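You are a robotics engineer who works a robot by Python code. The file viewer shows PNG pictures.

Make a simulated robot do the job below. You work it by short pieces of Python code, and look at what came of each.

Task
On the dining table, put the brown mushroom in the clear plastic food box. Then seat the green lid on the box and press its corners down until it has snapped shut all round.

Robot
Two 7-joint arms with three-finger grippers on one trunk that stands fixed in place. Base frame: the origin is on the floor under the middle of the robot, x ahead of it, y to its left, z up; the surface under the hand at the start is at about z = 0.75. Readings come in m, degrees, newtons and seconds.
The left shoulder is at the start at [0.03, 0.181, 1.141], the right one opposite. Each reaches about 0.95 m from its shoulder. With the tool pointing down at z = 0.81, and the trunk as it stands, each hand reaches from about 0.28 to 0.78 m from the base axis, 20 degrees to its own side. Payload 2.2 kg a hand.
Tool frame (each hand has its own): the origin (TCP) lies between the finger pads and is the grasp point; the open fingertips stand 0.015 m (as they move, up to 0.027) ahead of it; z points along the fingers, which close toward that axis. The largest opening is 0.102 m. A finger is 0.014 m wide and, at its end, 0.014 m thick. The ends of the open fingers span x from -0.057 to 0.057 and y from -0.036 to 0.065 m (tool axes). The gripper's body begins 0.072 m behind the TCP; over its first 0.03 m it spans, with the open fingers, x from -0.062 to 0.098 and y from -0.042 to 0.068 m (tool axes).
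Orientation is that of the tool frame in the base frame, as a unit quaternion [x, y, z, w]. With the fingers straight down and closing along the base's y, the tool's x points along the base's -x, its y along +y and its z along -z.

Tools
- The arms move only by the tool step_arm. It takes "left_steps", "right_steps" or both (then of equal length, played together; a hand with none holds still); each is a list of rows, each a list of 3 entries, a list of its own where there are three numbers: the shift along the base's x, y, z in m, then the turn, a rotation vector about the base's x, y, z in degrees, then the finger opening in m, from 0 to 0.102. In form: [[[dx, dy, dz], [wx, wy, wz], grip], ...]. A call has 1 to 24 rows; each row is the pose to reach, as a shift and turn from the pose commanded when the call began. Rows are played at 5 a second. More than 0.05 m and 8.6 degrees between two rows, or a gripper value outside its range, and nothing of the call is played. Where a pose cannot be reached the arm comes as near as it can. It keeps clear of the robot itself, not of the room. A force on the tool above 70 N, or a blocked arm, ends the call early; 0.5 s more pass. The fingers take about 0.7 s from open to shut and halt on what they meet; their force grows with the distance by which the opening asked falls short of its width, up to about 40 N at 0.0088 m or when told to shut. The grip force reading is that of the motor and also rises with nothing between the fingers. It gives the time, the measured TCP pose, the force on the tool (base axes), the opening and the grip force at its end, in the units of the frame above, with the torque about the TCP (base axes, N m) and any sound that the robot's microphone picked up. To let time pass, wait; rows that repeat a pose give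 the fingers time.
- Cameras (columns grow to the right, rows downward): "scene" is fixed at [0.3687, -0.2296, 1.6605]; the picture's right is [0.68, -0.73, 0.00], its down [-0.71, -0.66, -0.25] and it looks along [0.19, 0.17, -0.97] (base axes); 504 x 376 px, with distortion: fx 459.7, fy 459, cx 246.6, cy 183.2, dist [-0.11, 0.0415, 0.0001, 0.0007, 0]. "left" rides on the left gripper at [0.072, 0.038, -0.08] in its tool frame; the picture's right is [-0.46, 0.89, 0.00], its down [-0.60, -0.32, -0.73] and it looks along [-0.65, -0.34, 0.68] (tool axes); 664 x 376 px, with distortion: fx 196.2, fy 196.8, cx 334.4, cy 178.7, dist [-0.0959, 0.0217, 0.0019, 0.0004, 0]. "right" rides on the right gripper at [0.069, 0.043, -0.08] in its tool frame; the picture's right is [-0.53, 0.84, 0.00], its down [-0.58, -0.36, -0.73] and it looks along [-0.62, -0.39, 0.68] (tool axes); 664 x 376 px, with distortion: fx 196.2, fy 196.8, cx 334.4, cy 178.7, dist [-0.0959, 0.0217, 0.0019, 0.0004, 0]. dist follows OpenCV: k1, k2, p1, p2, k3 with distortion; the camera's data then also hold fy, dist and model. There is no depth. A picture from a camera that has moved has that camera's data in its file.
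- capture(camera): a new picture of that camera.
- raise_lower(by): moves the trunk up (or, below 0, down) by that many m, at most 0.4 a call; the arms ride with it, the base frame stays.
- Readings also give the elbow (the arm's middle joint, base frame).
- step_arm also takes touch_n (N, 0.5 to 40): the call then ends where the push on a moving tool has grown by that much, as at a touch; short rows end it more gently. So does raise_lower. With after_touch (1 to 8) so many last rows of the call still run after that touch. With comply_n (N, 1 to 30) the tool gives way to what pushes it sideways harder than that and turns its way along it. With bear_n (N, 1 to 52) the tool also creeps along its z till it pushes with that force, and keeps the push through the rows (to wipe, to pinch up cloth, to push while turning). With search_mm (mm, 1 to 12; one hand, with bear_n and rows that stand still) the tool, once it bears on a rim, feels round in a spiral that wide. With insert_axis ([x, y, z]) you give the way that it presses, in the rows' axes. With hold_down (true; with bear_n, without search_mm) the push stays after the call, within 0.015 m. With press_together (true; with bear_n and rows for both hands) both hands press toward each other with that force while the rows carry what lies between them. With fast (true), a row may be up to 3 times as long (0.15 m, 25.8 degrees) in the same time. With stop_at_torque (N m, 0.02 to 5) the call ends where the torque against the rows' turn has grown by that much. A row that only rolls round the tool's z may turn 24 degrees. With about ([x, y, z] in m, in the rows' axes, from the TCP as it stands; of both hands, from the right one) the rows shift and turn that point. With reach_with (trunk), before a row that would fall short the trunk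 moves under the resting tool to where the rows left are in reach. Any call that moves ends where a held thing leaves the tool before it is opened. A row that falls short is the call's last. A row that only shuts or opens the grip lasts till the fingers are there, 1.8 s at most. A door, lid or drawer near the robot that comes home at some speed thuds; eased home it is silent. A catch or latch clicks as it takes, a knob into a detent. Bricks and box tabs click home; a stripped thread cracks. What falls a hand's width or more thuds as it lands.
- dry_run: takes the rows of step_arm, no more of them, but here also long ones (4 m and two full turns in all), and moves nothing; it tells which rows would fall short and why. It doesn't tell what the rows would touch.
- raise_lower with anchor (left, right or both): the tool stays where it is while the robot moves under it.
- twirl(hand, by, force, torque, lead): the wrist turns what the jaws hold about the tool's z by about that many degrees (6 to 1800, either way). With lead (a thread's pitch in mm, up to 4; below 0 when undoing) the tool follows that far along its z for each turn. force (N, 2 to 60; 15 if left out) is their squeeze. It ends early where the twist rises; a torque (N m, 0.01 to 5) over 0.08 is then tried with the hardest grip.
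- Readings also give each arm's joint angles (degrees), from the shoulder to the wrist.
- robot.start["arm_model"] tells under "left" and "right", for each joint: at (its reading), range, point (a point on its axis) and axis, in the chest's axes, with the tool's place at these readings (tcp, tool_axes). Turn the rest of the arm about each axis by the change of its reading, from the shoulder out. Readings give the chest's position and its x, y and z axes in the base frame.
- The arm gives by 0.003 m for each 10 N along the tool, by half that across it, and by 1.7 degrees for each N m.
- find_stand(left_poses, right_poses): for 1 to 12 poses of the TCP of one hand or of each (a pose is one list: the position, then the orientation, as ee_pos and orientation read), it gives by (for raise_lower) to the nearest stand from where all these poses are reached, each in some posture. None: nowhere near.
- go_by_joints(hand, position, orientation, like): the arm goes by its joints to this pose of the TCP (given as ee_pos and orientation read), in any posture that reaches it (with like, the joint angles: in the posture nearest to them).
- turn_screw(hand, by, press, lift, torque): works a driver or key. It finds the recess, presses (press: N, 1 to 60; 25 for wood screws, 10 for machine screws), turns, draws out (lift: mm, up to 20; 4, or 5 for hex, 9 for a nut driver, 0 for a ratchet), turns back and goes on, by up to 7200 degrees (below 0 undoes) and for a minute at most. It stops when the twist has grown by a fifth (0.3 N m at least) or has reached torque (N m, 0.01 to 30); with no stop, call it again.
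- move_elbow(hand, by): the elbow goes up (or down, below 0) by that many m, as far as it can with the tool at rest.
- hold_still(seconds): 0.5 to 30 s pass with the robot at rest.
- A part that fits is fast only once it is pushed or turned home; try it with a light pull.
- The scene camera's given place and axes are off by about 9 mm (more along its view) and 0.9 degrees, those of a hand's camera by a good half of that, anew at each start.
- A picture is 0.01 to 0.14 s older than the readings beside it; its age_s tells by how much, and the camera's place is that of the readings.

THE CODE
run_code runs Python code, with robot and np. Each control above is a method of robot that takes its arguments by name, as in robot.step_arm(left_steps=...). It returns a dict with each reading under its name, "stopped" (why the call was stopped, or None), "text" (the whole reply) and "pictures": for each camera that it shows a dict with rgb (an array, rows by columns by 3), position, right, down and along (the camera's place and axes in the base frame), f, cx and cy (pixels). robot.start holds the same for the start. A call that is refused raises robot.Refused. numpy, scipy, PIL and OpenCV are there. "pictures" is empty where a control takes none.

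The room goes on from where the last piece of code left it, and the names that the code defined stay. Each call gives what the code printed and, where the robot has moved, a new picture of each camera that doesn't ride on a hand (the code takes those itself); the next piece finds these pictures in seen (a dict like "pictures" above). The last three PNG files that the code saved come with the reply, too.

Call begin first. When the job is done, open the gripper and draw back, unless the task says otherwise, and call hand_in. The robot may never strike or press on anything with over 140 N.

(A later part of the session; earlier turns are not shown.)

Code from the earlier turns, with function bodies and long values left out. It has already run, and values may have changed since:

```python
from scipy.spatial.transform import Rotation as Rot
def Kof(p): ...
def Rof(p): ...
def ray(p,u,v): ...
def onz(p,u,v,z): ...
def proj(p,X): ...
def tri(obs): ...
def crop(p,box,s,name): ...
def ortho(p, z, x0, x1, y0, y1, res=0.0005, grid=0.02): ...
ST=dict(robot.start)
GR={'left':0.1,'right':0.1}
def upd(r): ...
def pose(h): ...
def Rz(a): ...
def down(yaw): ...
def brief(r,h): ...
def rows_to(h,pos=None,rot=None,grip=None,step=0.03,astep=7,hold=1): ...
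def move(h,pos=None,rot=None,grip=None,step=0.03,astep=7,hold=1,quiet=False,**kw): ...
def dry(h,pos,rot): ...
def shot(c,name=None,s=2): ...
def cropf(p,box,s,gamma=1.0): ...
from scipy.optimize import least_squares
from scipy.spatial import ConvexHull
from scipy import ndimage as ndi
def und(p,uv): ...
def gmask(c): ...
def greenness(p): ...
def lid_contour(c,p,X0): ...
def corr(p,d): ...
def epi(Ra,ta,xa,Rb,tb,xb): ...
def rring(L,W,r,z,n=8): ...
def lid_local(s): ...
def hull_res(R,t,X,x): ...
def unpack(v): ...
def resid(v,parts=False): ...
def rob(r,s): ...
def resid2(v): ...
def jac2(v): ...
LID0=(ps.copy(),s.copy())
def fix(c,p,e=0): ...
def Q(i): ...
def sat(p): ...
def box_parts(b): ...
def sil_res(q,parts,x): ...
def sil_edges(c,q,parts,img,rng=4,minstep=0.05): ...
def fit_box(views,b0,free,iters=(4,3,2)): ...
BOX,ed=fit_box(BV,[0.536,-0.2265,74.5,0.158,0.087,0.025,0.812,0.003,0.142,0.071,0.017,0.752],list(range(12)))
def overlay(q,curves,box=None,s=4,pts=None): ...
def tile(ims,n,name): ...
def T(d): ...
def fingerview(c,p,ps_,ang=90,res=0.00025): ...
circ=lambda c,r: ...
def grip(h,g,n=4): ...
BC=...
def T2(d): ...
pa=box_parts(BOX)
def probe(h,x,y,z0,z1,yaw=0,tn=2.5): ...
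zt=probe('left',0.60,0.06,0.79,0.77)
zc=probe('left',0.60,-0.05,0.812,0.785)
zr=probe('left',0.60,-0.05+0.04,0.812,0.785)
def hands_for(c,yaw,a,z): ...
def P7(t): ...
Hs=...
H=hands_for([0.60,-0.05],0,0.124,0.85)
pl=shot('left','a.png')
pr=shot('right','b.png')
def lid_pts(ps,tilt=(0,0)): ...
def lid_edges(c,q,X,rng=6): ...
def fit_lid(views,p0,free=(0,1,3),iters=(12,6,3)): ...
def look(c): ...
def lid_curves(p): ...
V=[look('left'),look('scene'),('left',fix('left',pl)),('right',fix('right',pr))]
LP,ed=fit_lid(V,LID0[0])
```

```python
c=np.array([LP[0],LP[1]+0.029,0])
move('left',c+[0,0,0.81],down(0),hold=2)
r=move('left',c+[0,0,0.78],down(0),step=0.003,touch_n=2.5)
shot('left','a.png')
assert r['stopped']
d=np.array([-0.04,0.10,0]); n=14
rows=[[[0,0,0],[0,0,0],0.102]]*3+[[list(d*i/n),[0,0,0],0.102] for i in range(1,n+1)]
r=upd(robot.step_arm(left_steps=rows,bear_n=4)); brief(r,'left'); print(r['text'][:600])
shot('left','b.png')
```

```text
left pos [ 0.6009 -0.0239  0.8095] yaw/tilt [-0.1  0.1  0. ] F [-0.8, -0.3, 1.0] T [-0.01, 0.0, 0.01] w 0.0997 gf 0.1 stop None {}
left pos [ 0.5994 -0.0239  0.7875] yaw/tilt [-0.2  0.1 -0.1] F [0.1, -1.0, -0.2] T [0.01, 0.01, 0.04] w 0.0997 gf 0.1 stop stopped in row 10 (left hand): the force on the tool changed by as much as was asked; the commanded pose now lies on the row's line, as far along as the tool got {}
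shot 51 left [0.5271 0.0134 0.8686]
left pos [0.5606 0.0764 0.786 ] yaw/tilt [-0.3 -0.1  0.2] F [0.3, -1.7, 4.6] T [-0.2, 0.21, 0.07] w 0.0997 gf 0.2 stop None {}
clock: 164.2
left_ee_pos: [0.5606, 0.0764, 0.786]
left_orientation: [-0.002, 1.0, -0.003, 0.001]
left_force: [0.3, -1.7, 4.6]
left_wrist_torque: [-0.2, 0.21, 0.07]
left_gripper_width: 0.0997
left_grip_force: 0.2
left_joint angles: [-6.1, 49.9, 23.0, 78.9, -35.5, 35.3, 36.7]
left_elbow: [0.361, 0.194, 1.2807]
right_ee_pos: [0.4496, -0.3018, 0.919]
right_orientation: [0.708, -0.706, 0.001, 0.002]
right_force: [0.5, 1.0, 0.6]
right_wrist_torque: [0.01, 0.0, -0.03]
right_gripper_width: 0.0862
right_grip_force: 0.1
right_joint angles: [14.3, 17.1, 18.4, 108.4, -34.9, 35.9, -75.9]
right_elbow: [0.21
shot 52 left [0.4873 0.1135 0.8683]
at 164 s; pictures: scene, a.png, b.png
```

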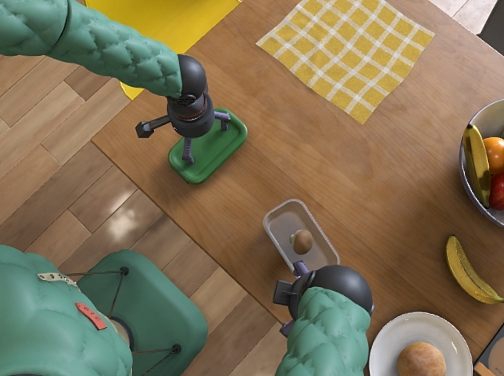

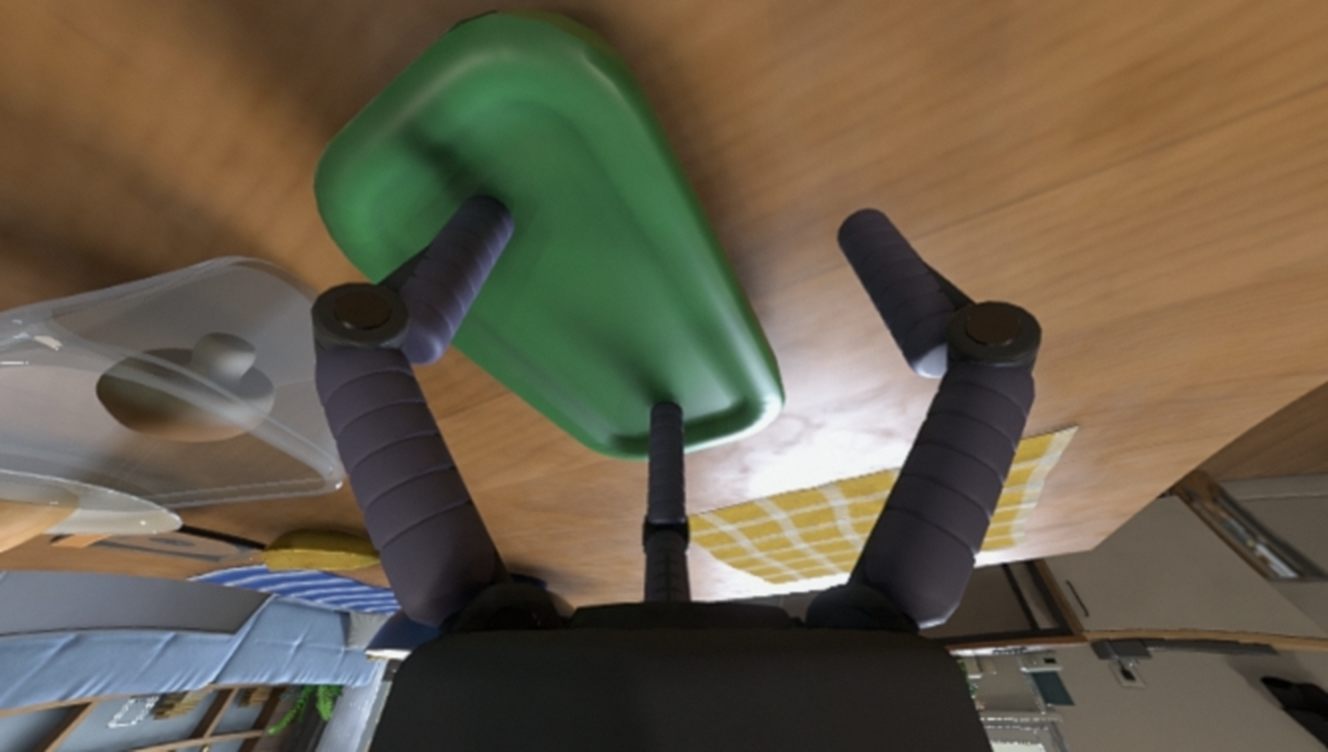

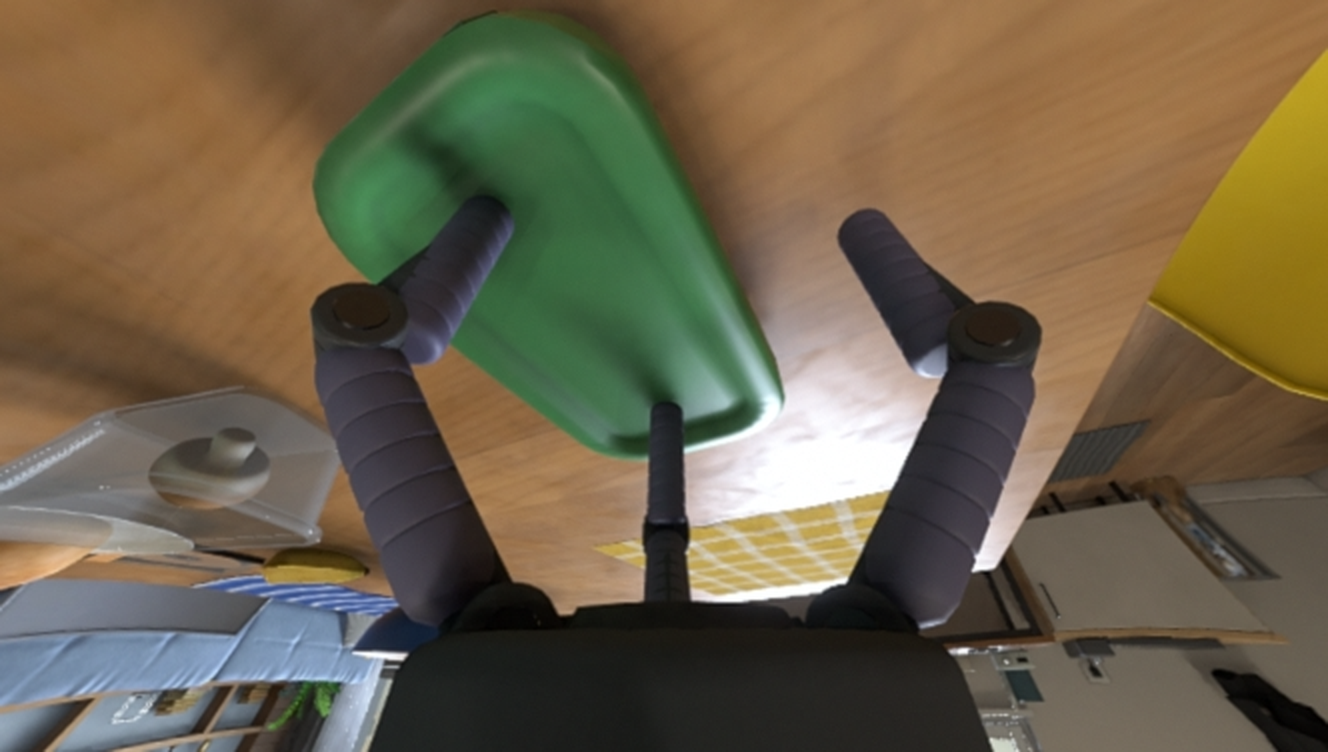

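```python
d=np.array([-0.01,0.025,0]); n=20
rows=[[list(d*i/n),[0,0,75.4*i/n],0.102] for i in range(1,n+1)]; rows+=[rows[-1]]
r=upd(robot.step_arm(left_steps=rows,bear_n=4,about=[0,-0.029,-0.015])); brief(r,'left')
shot('left','a.png')
p0,R0=pose('left')
move('left',p0+[0,0,0.03],R0,step=0.008)
move('left',p0+[0,0,0.09],down(15),hold=2)
V=[look('left'),look('scene')]
LP,ed=fit_lid(V,[0.55,0.072,LP[2],75])
tile([overlay(q,lid_curves(LP),pts=e,s=3) for (c,q),e in zip(V,ed)],2,'b.png')
```

```text
left pos [0.5221 0.0805 0.7874] yaw/tilt [-0.1 -0.1 75.5] F [0.1, 0.8, 3.8] T [-0.06, -0.14, -0.16] w 0.0997 gf 0.2 stop None {}
shot 53 left [0.465  0.0185 0.8699]
left pos [0.5206 0.0789 0.8154] yaw/tilt [ 0.  -0.1 75.5] F [0.3, 0.1, 0.3] T [-0.02, -0.01, 0.01] w 0.0997 gf 0.0 stop None {}
left pos [0.5227 0.0809 0.8774] yaw/tilt [ 0.2 -0.2 14.9] F [0.5, -0.6, -0.3] T [0.03, 0.0, 0.02] w 0.0997 gf 0.1 stop None {}
shot 54 left [0.4426 0.0995 0.9601]
shot 55 scene [ 0.3687 -0.2296  1.6605]
lid [ 0.5558  0.0735  0.7728 64.8057  0.      0.    ] [213, 69] 0.34
at 172 s; pictures: scene, a.png, b.png
```

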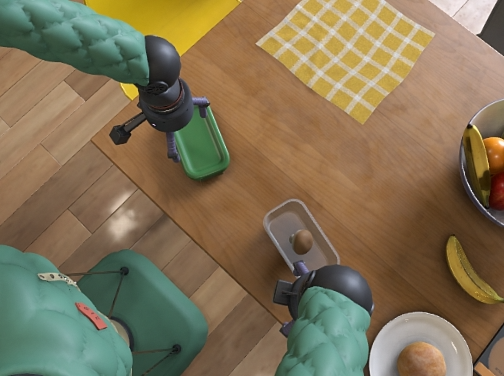

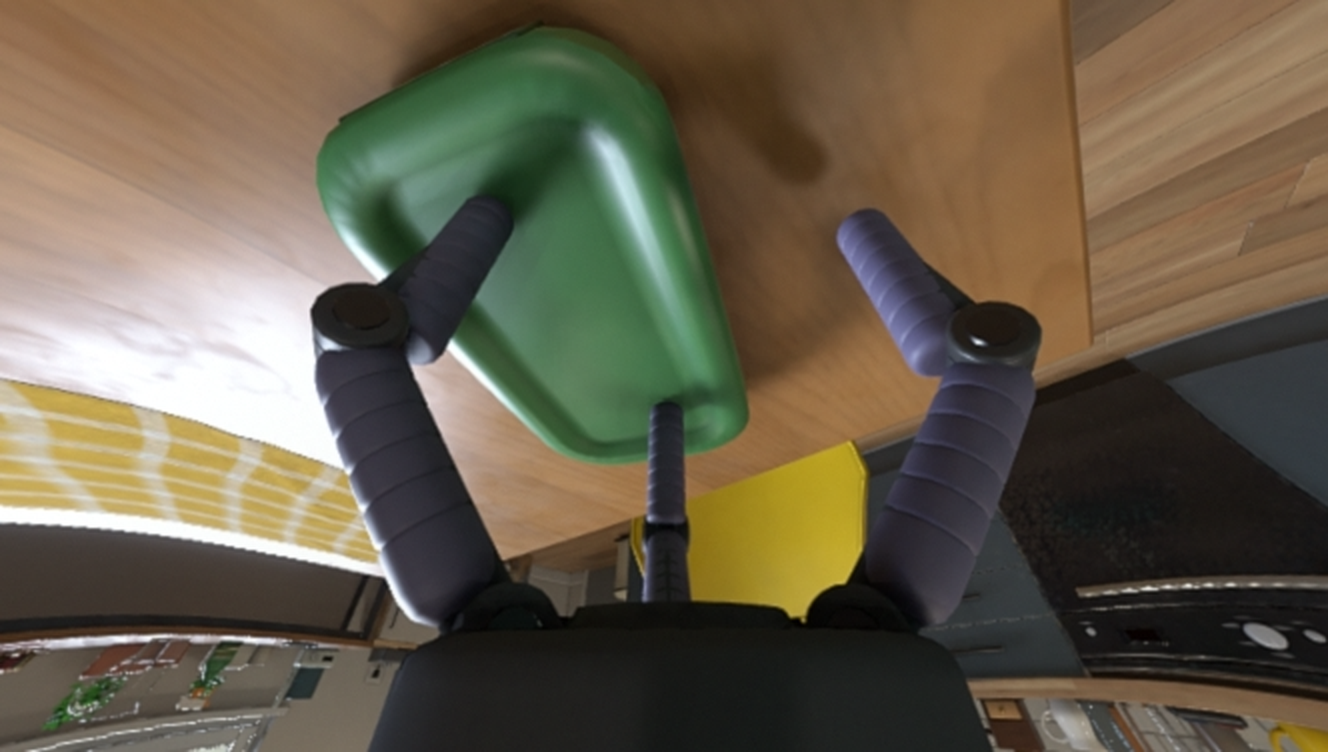

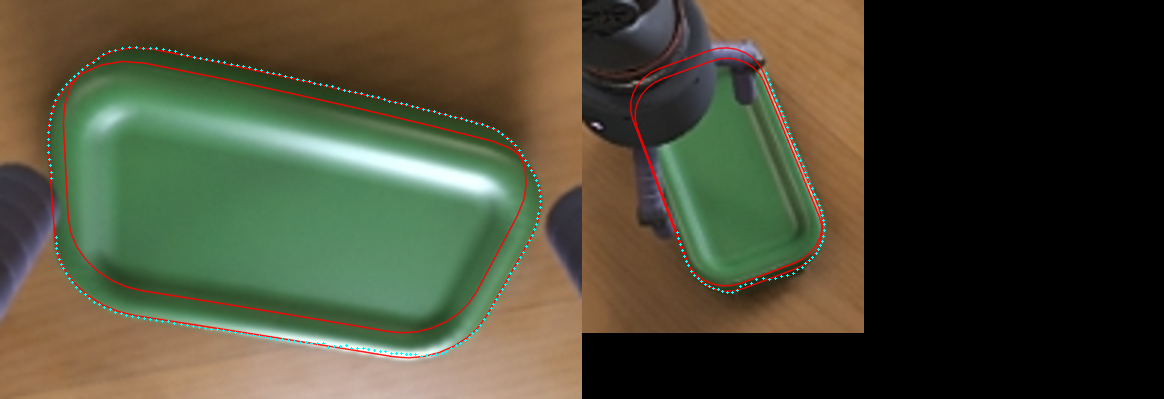

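```python
Hs=[hands_for(LP,LP[3],0.12,0.775),hands_for(LP,LP[3],0.106,0.85),hands_for(BC,75,0.106,0.85),hands_for(BC,75,0.12,0.81)]
print(robot.find_stand(left_poses=[P7(h['left']) for h in Hs],right_poses=[P7(h['right']) for h in Hs])['text'])
H=hands_for(LP,LP[3],0.124,0.85)
move('left',*H['left'],grip=0.088,hold=2)
BV2=[]
for pos,yw in [([0.53,-0.29,0.90],107),([0.55,-0.26,0.90],160)]:
    move('right',pos,down(yw),hold=2); BV2.append(look('right'))
BV2.append(look('scene'))
B2,ed=fit_box(BV2,BOX,[0,1,2],iters=(3,2))
dry('right',*H['right'])
move('right',H['right'][0]+[0,0,0.02],H['right'][1])
move('right',*H['right'],hold=2)
print(ST['left_joint angles'],ST['right_joint angles'])
V2=[look('left'),look('right')]
LP2,ed=fit_lid(V2,LP)
for v in V2: fit_lid([v],LP2)
tile([overlay(q,lid_curves(LP2),pts=e,s=3) for (c,q),e in zip(V2,ed)],2,'b.png')
tile([q['rgb'] for c,q in V2+BV2[:2]],2,'a.png')
```

```text
by: -0.1
left pos [0.609  0.1865 0.8519] yaw/tilt [  0.    0.1 -25. ] F [-0.1, 0.6, 0.0] T [-0.02, 0.01, -0.02] w 0.0859 gf 0.0 stop None {}
right pos [ 0.5285 -0.2877  0.8996] yaw/tilt [ 3.000e-01 -1.000e-01  1.068e+02] F [0.6, 0.3, -0.8] T [0.0, -0.01, -0.01] w 0.0862 gf 0.0 stop None {}
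shot 56 right [ 0.5086 -0.3657  0.9808]
right pos [ 0.5512 -0.2601  0.9008] yaw/tilt [ -0.  -0. 160.] F [0.3, 0.5, 0.1] T [0.03, 0.01, 0.01] w 0.0862 gf 0.1 stop None {}
shot 57 right [ 0.6022 -0.3236  0.9798]
shot 58 scene [ 0.3687 -0.2296  1.6605]
[ 5.36500e-01 -2.25600e-01  7.50372e+01  1.61300e-01  9.05000e-02
  2.56000e-02  8.07600e-01  4.50000e-03  1.43100e-01  7.25000e-02
  2.09000e-02  7.50600e-01] 391 0.32
[ 5.36500e-01 -2.25600e-01  7.50201e+01  1.61300e-01  9.05000e-02
  2.56000e-02  8.07600e-01  4.50000e-03  1.43100e-01  7.25000e-02
  2.09000e-02  7.50600e-01] 390 0.27
every row is in reach
right pos [ 0.5026 -0.0396  0.8709] yaw/tilt [ -0.3   0.3 154.9] F [0.5, -1.0, 0.1] T [-0.04, -0.05, 0.02] w 0.0862 gf 0.1 stop None {}
right pos [ 0.5037 -0.0376  0.8504] yaw/tilt [ -0.   -0.6 154.9] F [-0.5, 0.0, 0.3] T [-0.04, 0.02, 0.02] w 0.0862 gf 0.2 stop None {}
[2.4, 45.4, 17.8, 75.0, -29.2, 44.7, -5.9] [-13.6, 40.3, 21.7, 93.5, -35.7, 34.2, -110.0]
shot 59 left [0.5589 0.2515 0.9316]
shot 60 right [ 0.5477 -0.1068  0.9298]
lid [ 0.5559  0.0724  0.7728 64.9143  0.      0.    ] [151, 139] 0.42
lid [ 0.5556  0.073   0.7728 64.6428  0.      0.    ] [156] 0.19
lid [ 0.5564  0.0718  0.7728 64.5423  0.      0.    ] [142] 0.16
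at 181 s; pictures: scene, b.png, a.png
```

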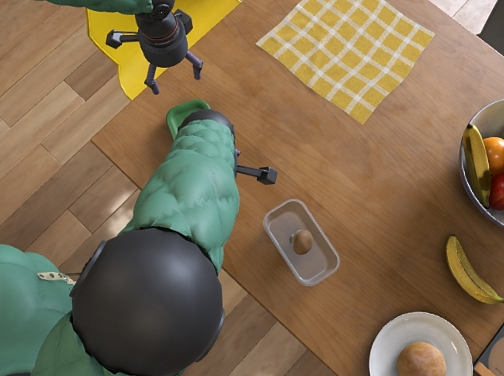

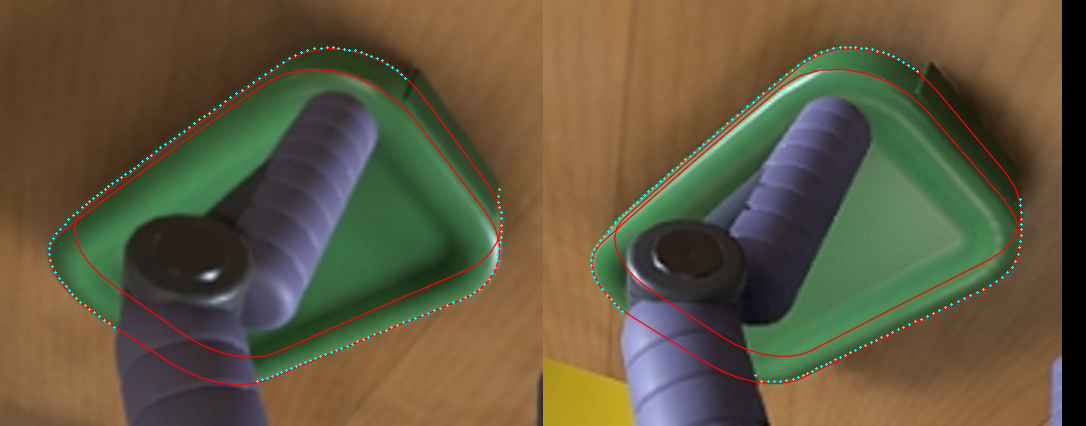

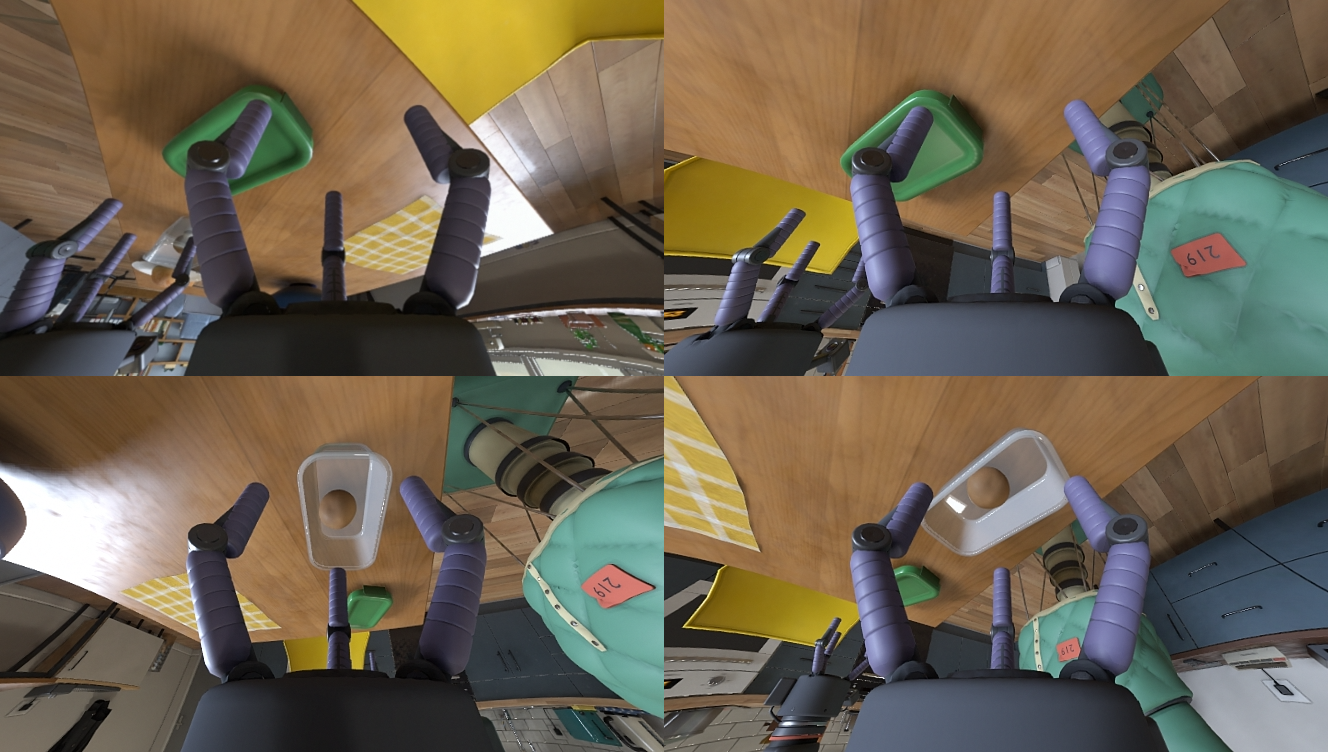

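```python
r=upd(robot.raise_lower(by=-0.1,anchor='both')); brief(r,'left'); brief(r,'right'); print(ST['left_joint angles'],ST['right_joint angles'],ST['chest position'])
LG=np.array([0.5559,0.0726,LP[2],64.7])
def both(H,step=0.01,hold=2,g=None,**kw):
    if g is not None: GR['left']=GR['right']=g
    ds={h:(H[h][0]-pose(h)[0],(H[h][1]*pose(h)[1].inv()).as_rotvec(degrees=True)) for h in H}
    n=max(1,max(max(int(np.ceil(np.linalg.norm(d)/step)),int(np.ceil(np.linalg.norm(w)/4))) for d,w in ds.values()))
    R_={h+'_steps':[[list(ds[h][0]*min(i,n)/n),list(ds[h][1]*min(i,n)/n),GR[h]] for i in range(1,n+1+hold)] for h in H}
    r=upd(robot.step_arm(**R_,**kw))
    for h in H: brief(r,h)
    return r
both(hands_for(LG,LG[3],0.122,0.805))
r=both(hands_for(LG,LG[3],0.122,0.7745),step=0.004,touch_n=3)
V2=[look('left'),look('right')]
tile([q['rgb'] for c,q in V2],1,'a.png')
LP2,ed=fit_lid(V2,LG)
```

```text
left pos [0.6106 0.1862 0.8517] yaw/tilt [  0.    0.1 -25. ] F [0.4, -0.2, 0.9] T [0.01, 0.02, 0.05] w 0.0859 gf 0.1 stop None {}
right pos [ 0.5026 -0.0387  0.8496] yaw/tilt [ -0.   -0.6 154.9] F [0.4, -0.7, 0.3] T [0.01, 0.0, -0.02] w 0.0862 gf 0.0 stop None {}
[-1.0, 37.7, 14.2, 77.5, -25.3, 53.5, -8.3] [-17.4, 32.6, 15.2, 98.0, -27.9, 43.5, -115.7] [0.0041, 0.0005, 1.0394]
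left pos [0.6076 0.1846 0.8048] yaw/tilt [  0.    0.2 -25.4] F [-0.1, 0.7, 1.0] T [0.0, 0.01, 0.01] w 0.0859 gf 0.1 stop None {}
right pos [ 0.5063 -0.0389  0.8054] yaw/tilt [  0.2   0.3 154.5] F [-0.1, -0.1, 0.5] T [0.01, 0.0, 0.03] w 0.0862 gf 0.1 stop None {}
left pos [0.607  0.1821 0.7738] yaw/tilt [  0.    0.2 -25.4] F [-0.1, 0.0, 0.0] T [0.0, 0.01, -0.03] w 0.0859 gf 0.1 stop None {}
right pos [ 0.5022 -0.0367  0.7741] yaw/tilt [ -0.2  -0.3 155. ] F [-0.2, 0.8, -0.7] T [0.02, 0.0, -0.01] w 0.0862 gf 0.1 stop None {}
shot 61 left [0.5576 0.2461 0.8557]
shot 62 right [ 0.5465 -0.1031  0.8537]
lid [ 0.5557  0.0715  0.7728 64.2652  0.      0.    ] [136, 135] 0.6
at 187 s; pictures: scene, a.png
```

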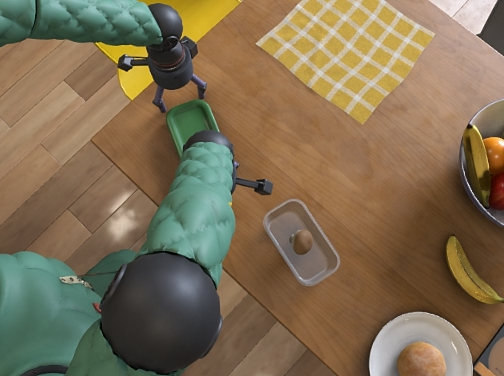

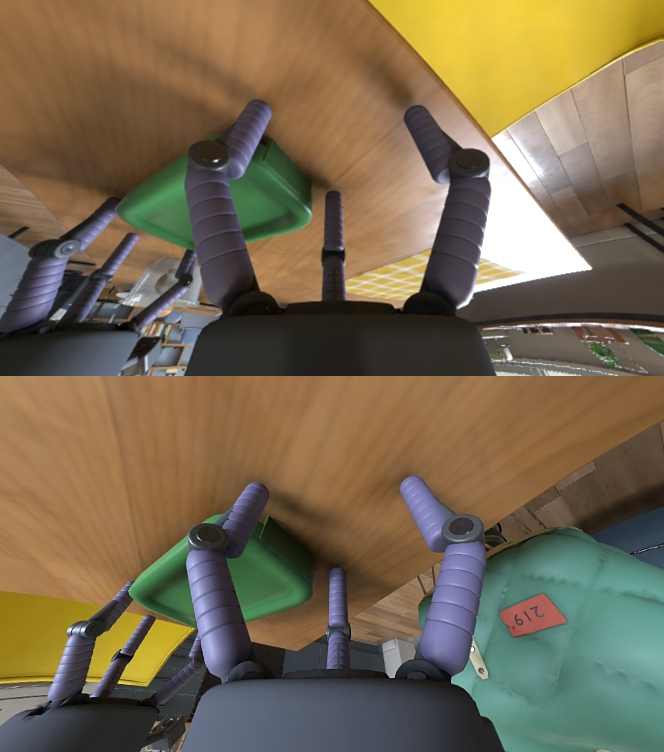

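```python
def pair():
    pl,Rl=pose('left'); pr,Rr=pose('right'); m=(pl+pr)/2; d=pl-pr; u=d/np.linalg.norm(d); v=np.cross([0,0,1],u)
    F=lambda h: np.array(ST.get(h+'_force'))
    print('mid',np.round(m,4),'half',round(np.linalg.norm(d)/2,4),'yaw',round(np.degrees(np.arctan2(d[1],d[0])),2),'dz',round(d[2],4),'FL',np.round([F('left')@u,F('left')@v,F('left')[2]],1),'FR',np.round([F('right')@u,F('right')@v,F('right')[2]],1))
    return m,u
r=both(hands_for(LG,LG[3],0.112,0.774),step=0.002,touch_n=4); pair()
if not r['stopped']:
    r=both(hands_for(LG,LG[3],0.101,0.774),step=0.001,touch_n=5); pair()
shot('left','a.png'); shot('right','b.png')
```

```text
left pos [0.6033 0.1744 0.7736] yaw/tilt [ -0.1  -0.3 -25.2] F [-0.1, -0.7, 0.4] T [0.0, -0.02, 0.03] w 0.0859 gf 0.0 stop None {}
right pos [ 0.5072 -0.0283  0.7733] yaw/tilt [ -0.   -0.5 154.6] F [0.7, 0.1, -0.4] T [0.03, -0.02, 0.0] w 0.0862 gf 0.0 stop None {}
mid [0.5552 0.073  0.7734] half 0.1122 yaw 64.63 dz 0.0003 FL [-0.7 -0.2  0.4] FR [ 0.4 -0.6 -0.4]
left pos [0.6001 0.163  0.774 ] yaw/tilt [ -0.1  -0.2 -25.2] F [1.0, 0.2, -0.2] T [0.0, 0.0, 0.01] w 0.0859 gf 0.0 stop None {}
right pos [ 0.5132 -0.0199  0.7742] yaw/tilt [ -0.    0.8 154.6] F [-0.5, 0.2, 0.1] T [0.02, 0.01, -0.03] w 0.0862 gf 0.1 stop None {}
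mid [0.5566 0.0716 0.7741] half 0.1012 yaw 64.59 dz -0.0002 FL [ 0.6 -0.8 -0.2] FR [-0.   0.5  0.1]
shot 63 left [0.5497 0.2279 0.8552]
shot 64 right [ 0.557  -0.0858  0.8554]
at 192 s; pictures: scene, a.png, b.png
```

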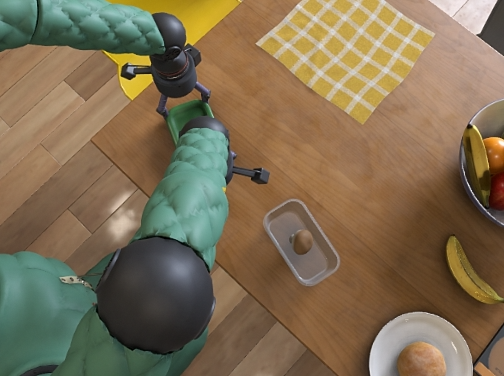

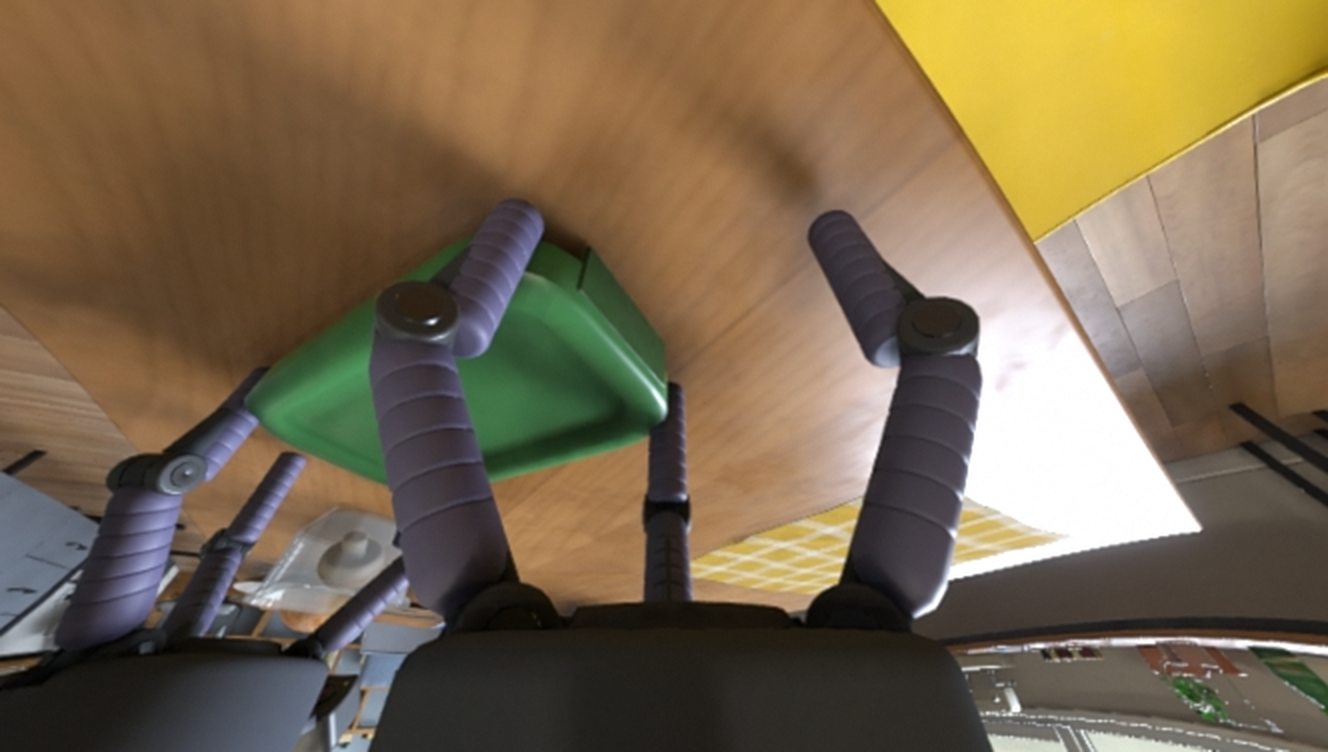

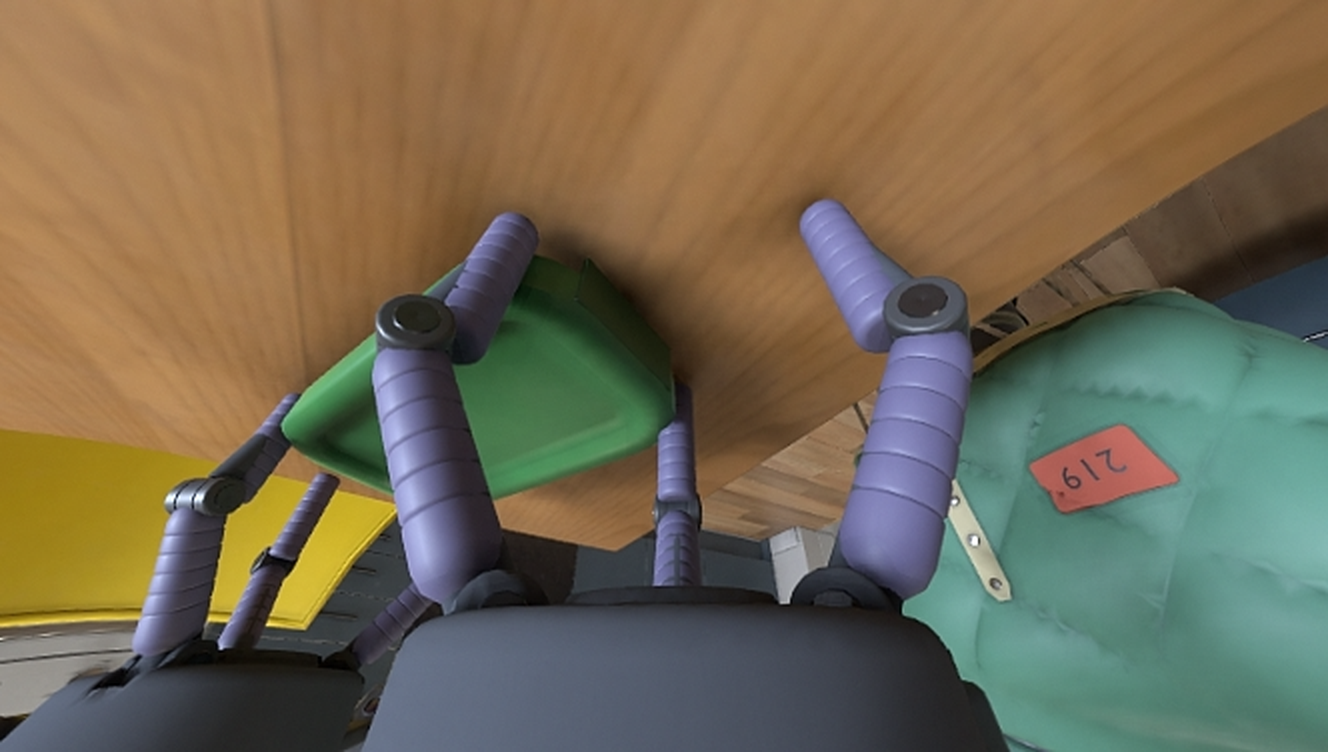

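```python
r=both(hands_for(LG,LG[3],0.094,0.774),step=0.0007,touch_n=5); pair()
r=upd(robot.hold_still(seconds=1)); print(r['left_mean force'],r['right_mean force'])
V2=[look('left'),look('right')]
tile([np.array(cropf(q,(100,80,380,270),4,0.8)) for c,q in V2],1,'a.png')
for v in V2: fit_lid([v],LG,free=(0,1,2,3))
```

```text
left pos [0.5974 0.1593 0.7747] yaw/tilt [  0.    0.1 -25.7] F [-0.6, 1.2, 0.0] T [0.03, 0.0, -0.03] w 0.0859 gf 0.0 stop stopped in row 14 (right hand): the force on the tool changed by as much as was asked; the commanded pose now lies on the row's line, as far along as the tool got {}
right pos [ 0.5153 -0.0121  0.7752] yaw/tilt [  0.2  -0.2 154.5] F [-0.2, -1.7, -1.2] T [-0.02, 0.0, -0.03] w 0.0862 gf 0.1 stop stopped in row 14 (right hand): the force on the tool changed by as much as was asked; the commanded pose now lies on the row's line, as far along as the tool got {}
mid [0.5564 0.0736 0.775 ] half 0.095 yaw 64.41 dz -0.0005 FL [0.8 1.1 0. ] FR [-1.6 -0.6 -1.2]
[-0.34, 1.46, -0.34] [0.35, -0.89, -0.06]
shot 65 left [0.5476 0.2234 0.8571]
shot 66 right [ 0.5589 -0.0797  0.8538]
lid [ 0.5556  0.0733  0.7741 64.663   0.      0.    ] [144] 0.2
lid [ 0.5563  0.0736  0.7732 64.9627  0.      0.    ] [129] 0.12
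at 196 s; pictures: scene, a.png
```

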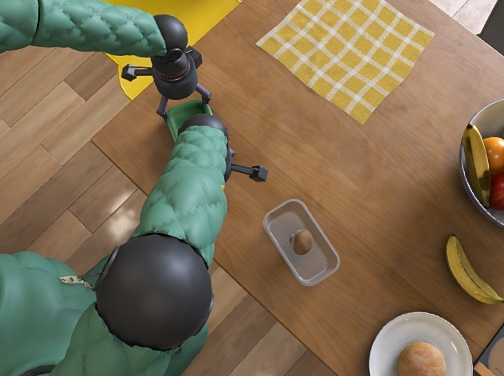

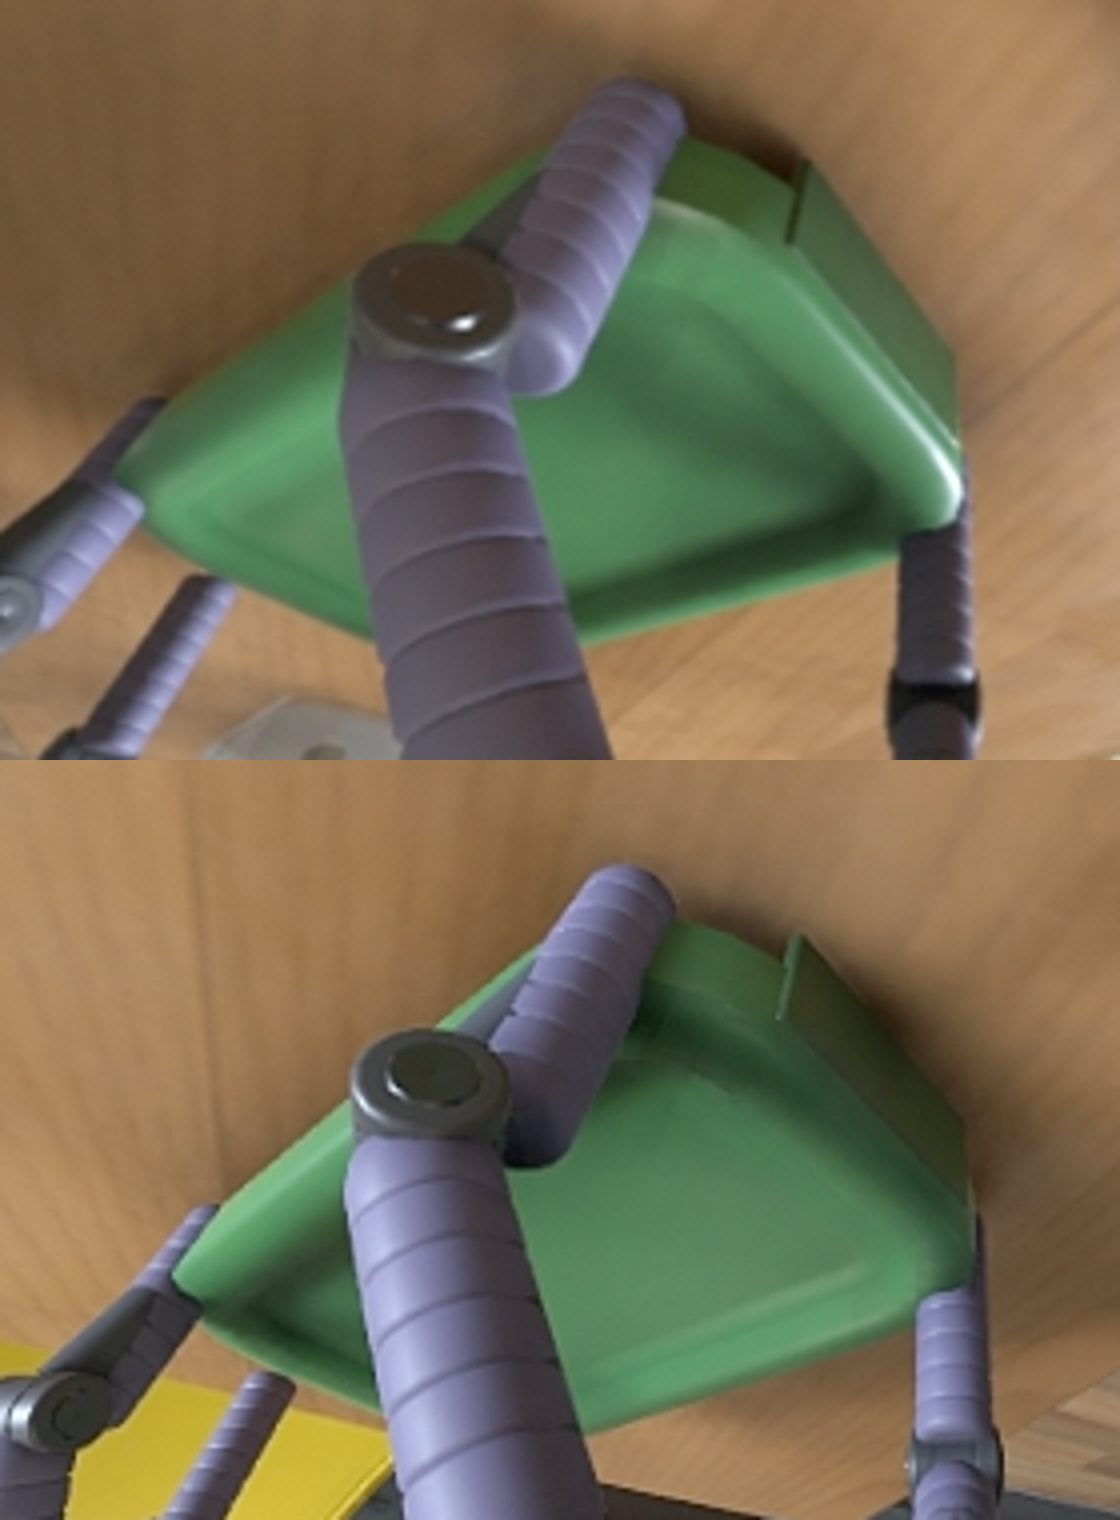

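```python
def carry(d=(0,0,0),w=(0,0,0),n=4,hold=2,f=10,pre=0,**kw):
    d=np.array(d,float); w=np.array(w,float)
    m=(pose('left')[0]+pose('right')[0])/2+[0,0,-0.008]
    fr=[0]*pre+[min(i,n)/n for i in range(1,n+1+hold)]
    R_={h+'_steps':[[list(d*k),list(w*k),GR[h]] for k in fr] for h in ('left','right')}
    if f: kw.update(bear_n=f,press_together=True)
    r=upd(robot.step_arm(**R_,about=list(m-pose('right')[0]),**kw))
    for h in ('left','right'): brief(r,h)
    pair(); return r
r=carry(n=8,hold=0); print(r['text'])
r=carry([0,0,0.01],n=4)
r=upd(robot.hold_still(seconds=2)); print(r['left_mean force'],r['right_mean force']); pair()
V2=[look('left'),look('right')]
tile([np.array(cropf(q,(100,80,380,270),4,0.8)) for c,q in V2],1,'a.png')
for v in V2: fit_lid([v],LG+[0,0,0.01,0],free=(0,1,2,3))
LH,_=fit_lid(V2,LG+[0,0,0.01,0],free=range(6))
```

```text
left pos [0.5975 0.1598 0.7752] yaw/tilt [  0.2  -0.1 -25.7] F [4.2, 10.3, -0.4] T [0.11, 0.02, -0.17] w 0.0857 gf 0.0 stop None {}
right pos [ 0.5156 -0.0117  0.7741] yaw/tilt [  0.2  -0.  154.3] F [-4.7, -9.4, 3.5] T [0.02, -0.09, -0.06] w 0.0862 gf 0.0 stop None {}
mid [0.5566 0.074  0.7747] half 0.095 yaw 64.47 dz 0.0011 FL [11.1  0.6 -0.4] FR [-10.5   0.2   3.5]
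clock: 197.9
left_ee_pos: [0.5975, 0.1598, 0.7752]
left_orientation: [0.222, 0.975, 0.002, 0.001]
left_force: [4.2, 10.3, -0.4]
left_mean force: [2.86, 8.3, -0.56]
left_wrist_torque: [0.11, 0.02, -0.17]
left_gripper_width: 0.0857
left_grip_force: 0.0
left_joint angles: [-1.1, 42.0, 19.0, 77.9, -29.3, 45.1, -3.0]
left_elbow: [0.3346, 0.24, 1.228]
right_ee_pos: [0.5156, -0.0117, 0.7741]
right_orientation: [0.975, -0.222, -0.001, 0.0]
right_force: [-4.7, -9.4, 3.5]
right_mean force: [-2.89, -7.97, 2.16]
right_wrist_torque: [0.02, -0.09, -0.06]
right_gripper_width: 0.0862
right_grip_force: 0.0
right_joint angles: [-17.0, 42.5, 18.1, 91.3, -31.8, 38.6, -110.6]
right_elbow: [0.327, -0.163, 1.2565]
left joints allow a turn about the tool's z of: [170.0, -180.0]
right joints allow a turn about the tool's z of: [290.0, -60.0]
trunk travel left (down, up): [-0.124, 0.416]
chest position: [0.004, 0.0006, 1.0394]
chest axes: [[1.0, 0.0, -0.0036], [0.0, 1.0, -0.0006], [0.0036, 0.0006, 1.0]]
left pos [0.597  0.1597 0.786 ] yaw/tilt [  0.3   0.  -25.7] F [4.2, 9.0, -0.7] T [0.13, -0.02, -0.15] w 0.0857 gf 0.0 stop None {}
right pos [ 0.5166 -0.0116  0.7839] yaw/tilt [  0.5   0.5 154.3] F [-2.9, -9.4, 0.3] T [-0.01, -0.03, -0.05] w 0.0862 gf 0.1 stop None {}
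mid [0.5568 0.074  0.785 ] half 0.0946 yaw 64.86 dz 0.0021 FL [ 9.9  0.  -0.7] FR [-9.7 -1.4  0.3]
[4.22, 10.82, -0.44] [-4.04, -10.64, 0.41]
mid [0.5568 0.0741 0.7852] half 0.0946 yaw 64.84 dz 0.0023 FL [12.   0.7 -0.3] FR [-11.2  -0.5  -0.4]
shot 67 left [0.5474 0.2239 0.8668]
shot 68 right [ 0.5595 -0.0797  0.8629]
lid [ 0.5563  0.0746  0.7815 64.6094  0.      0.    ] [141] 0.45
lid [ 0.5563  0.0727  0.7831 65.2838  0.      0.    ] [134] 0.18
lid [ 0.556   0.0739  0.7824 64.5413  0.9536 -0.4647] [144, 135] 0.22
at 201 s; pictures: scene, a.png
```

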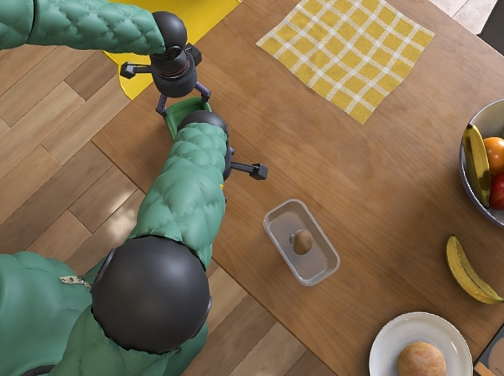

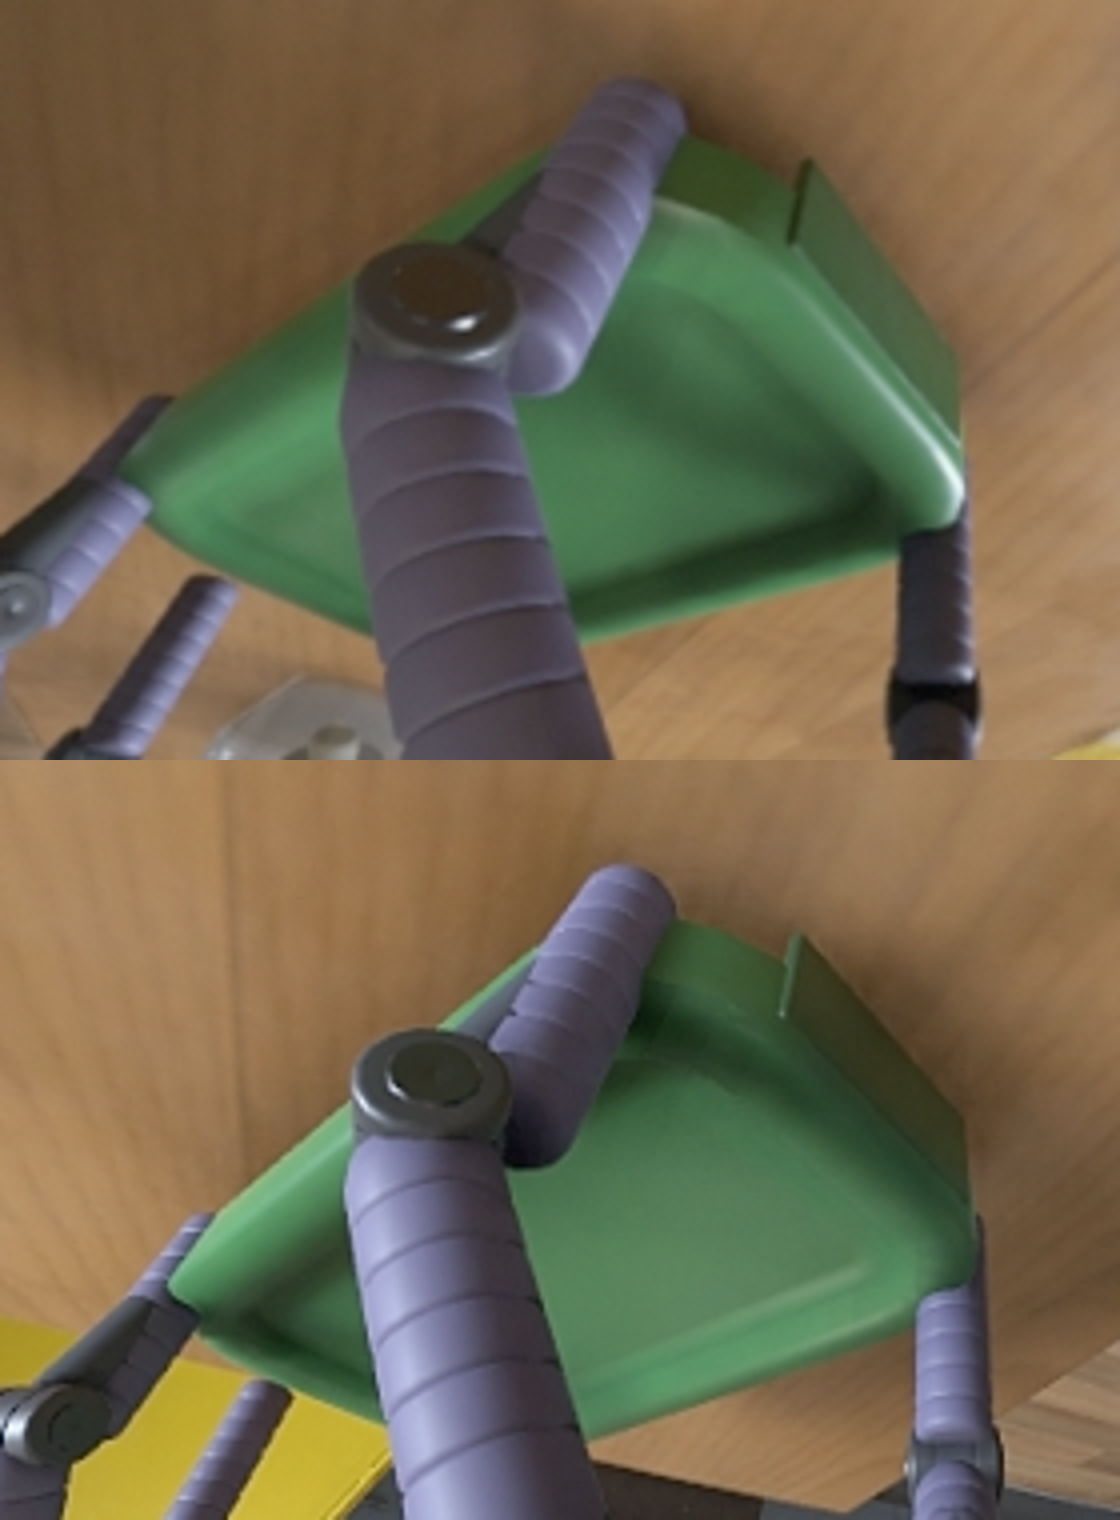

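```python
def held(): 
    u=pose('left')[0]-pose('right')[0]; u/=np.linalg.norm(u)
    return np.array(ST['left_force'])@u>5 and not ST['stopped']
BOXP=np.array([0.5363,-0.2262,75.05])
m,u=pair()
r=carry([0,-0.02,0.012],[0,0,10.2],n=8,f=12); assert held()
r=carry([0,0,0.055],n=10,f=12); assert held()
m,u=pair()
d=np.array([BOXP[0]-m[0],BOXP[1]-m[1],0])
r=carry(d/2,n=16,f=12); assert held()
m,u=pair()
d=np.array([BOXP[0]-m[0],BOXP[1]-m[1],0])
r=carry(d,n=16,f=12); assert held()
print(ST['left_joint angles'],ST['right_joint angles'])
m,u=pair()
V2=[look('left'),look('right')]
LH,ed=fit_lid(V2,[m[0],m[1],m[2]-0.0025,75],free=range(6))
pa=box_parts(BOX)
tile([overlay(q,lid_curves(LH)+[pa[0][:40],pa[1][:40]],box=(100,50,400,270),s=4) for c,q in V2],1,'a.png')
```

```text
mid [0.5568 0.0741 0.7852] half 0.0946 yaw 64.84 dz 0.0023 FL [12.   0.7 -0.3] FR [-11.2  -0.5  -0.4]
left pos [0.5819 0.1446 0.7966] yaw/tilt [  0.3   0.3 -15.5] F [3.2, 12.0, -0.1] T [0.1, -0.08, -0.08] w 0.0857 gf 0.1 stop None {}
right pos [ 0.5322 -0.0376  0.7951] yaw/tilt [  0.7   0.2 164.5] F [-2.2, -11.7, 0.0] T [-0.05, 0.04, -0.07] w 0.0862 gf 0.5 stop None {}
mid [0.557  0.0535 0.7958] half 0.0944 yaw 74.74 dz 0.0015 FL [12.4  0.1 -0.1] FR [-11.9  -1.    0. ]
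left pos [0.5833 0.1446 0.8516] yaw/tilt [  0.3   0.2 -15.4] F [2.8, 12.5, 0.2] T [0.09, -0.05, 0.0] w 0.0863 gf 0.1 stop None {}
right pos [ 0.5313 -0.0371  0.8504] yaw/tilt [  0.5   0.2 164.6] F [-3.6, -13.2, 0.4] T [0.0, 0.05, 0.01] w 0.0862 gf 0.3 stop None {}
mid [0.5573 0.0538 0.851 ] half 0.0945 yaw 74.03 dz 0.0012 FL [12.8  0.7  0.2] FR [-13.7  -0.2   0.4]
mid [0.5573 0.0538 0.851 ] half 0.0945 yaw 74.03 dz 0.0012 FL [12.8  0.7  0.2] FR [-13.7  -0.2   0.4]
left pos [ 0.5623 -0.0334  0.8523] yaw/tilt [  0.1   0.3 -15.6] F [-0.1, -0.5, 1.1] T [0.0, 0.02, -0.01] w 0.0863 gf 0.2 stop None {}
right pos [ 0.5306 -0.1425  0.8509] yaw/tilt [  0.2  -0.2 164.5] F [0.1, -0.6, 0.1] T [-0.01, -0.02, 0.02] w 0.0862 gf 0.1 stop None {}
mid [ 0.5464 -0.088   0.8516] half 0.0568 yaw 73.8 dz 0.0014 FL [-0.5 -0.   1.1] FR [-0.5 -0.3  0.1]
Traceback (most recent call last):
  File "code36", line 11, in <module>
    r=carry(d/2,n=16,f=12); assert held()
                                   ~~~~^^
AssertionError
at 211 s; pictures: scene
```

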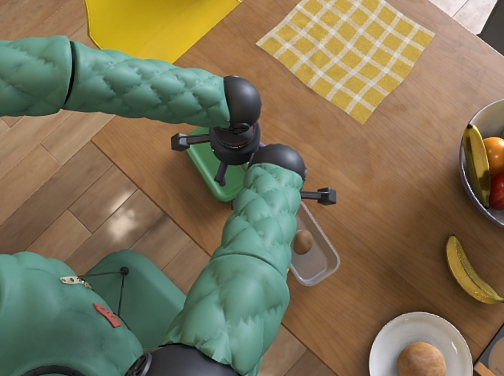

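```python
print(ST['text'])
move('left',[0.56,0.10,0.88],down(-15),hold=2)
move('right',[0.53,-0.16,0.89],down(140),hold=2)
V2=[look('left'),look('right'),look('scene')]
tile([q['rgb'] for c,q in V2],2,'a.png')
```

```text
clock: 210.5
left_ee_pos: [0.5623, -0.0334, 0.8523]
left_orientation: [0.136, 0.991, 0.001, -0.003]
left_force: [-0.1, -0.5, 1.1]
left_mean force: [-0.06, -0.43, 0.34]
left_wrist_torque: [0.0, 0.02, -0.01]
left_gripper_width: 0.0863
left_grip_force: 0.2
left_joint angles: [-22.2, 42.1, 19.6, 75.3, -23.4, 53.5, 22.5]
left_elbow: [0.3153, 0.1354, 1.2622]
right_ee_pos: [0.5306, -0.1425, 0.8509]
right_orientation: [0.991, -0.135, -0.001, -0.001]
right_force: [0.1, -0.6, 0.1]
right_mean force: [-0.01, 0.26, -0.24]
right_wrist_torque: [-0.01, -0.02, 0.02]
right_gripper_width: 0.0862
right_grip_force: 0.1
right_joint angles: [-5.9, 30.4, 13.5, 96.9, -28.7, 45.0, -137.2]
right_elbow: [0.2808, -0.2465, 1.3032]
left joints allow a turn about the tool's z of: [190.0, -150.0]
right joints allow a turn about the tool's z of: [310.0, -30.0]
trunk travel left (down, up): [-0.124, 0.416]
chest position: [0.0037, -0.0016, 1.0383]
chest axes: [[1.0, 0.0, -0.0036], [0.0, 1.0, 0.0006], [0.0036, -0.0006, 1.0]]
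left pos [0.5585 0.1014 0.8783] yaw/tilt [ -0.1  -0.2 -15.1] F [0.0, 0.8, -0.5] T [0.0, -0.04, 0.0] w 0.0863 gf 0.0 stop None {}
right pos [ 0.5311 -0.1592  0.8903] yaw/tilt [-1.000e-01  3.000e-01  1.402e+02] F [-0.6, -0.1, -0.9] T [0.01, 0.01, 0.0] w 0.0862 gf 0.0 stop None {}
shot 69 left [0.4978 0.1553 0.9611]
shot 70 right [ 0.5564 -0.2368  0.9704]
shot 71 scene [ 0.3687 -0.2296  1.6605]
at 214 s; pictures: scene, a.png
```

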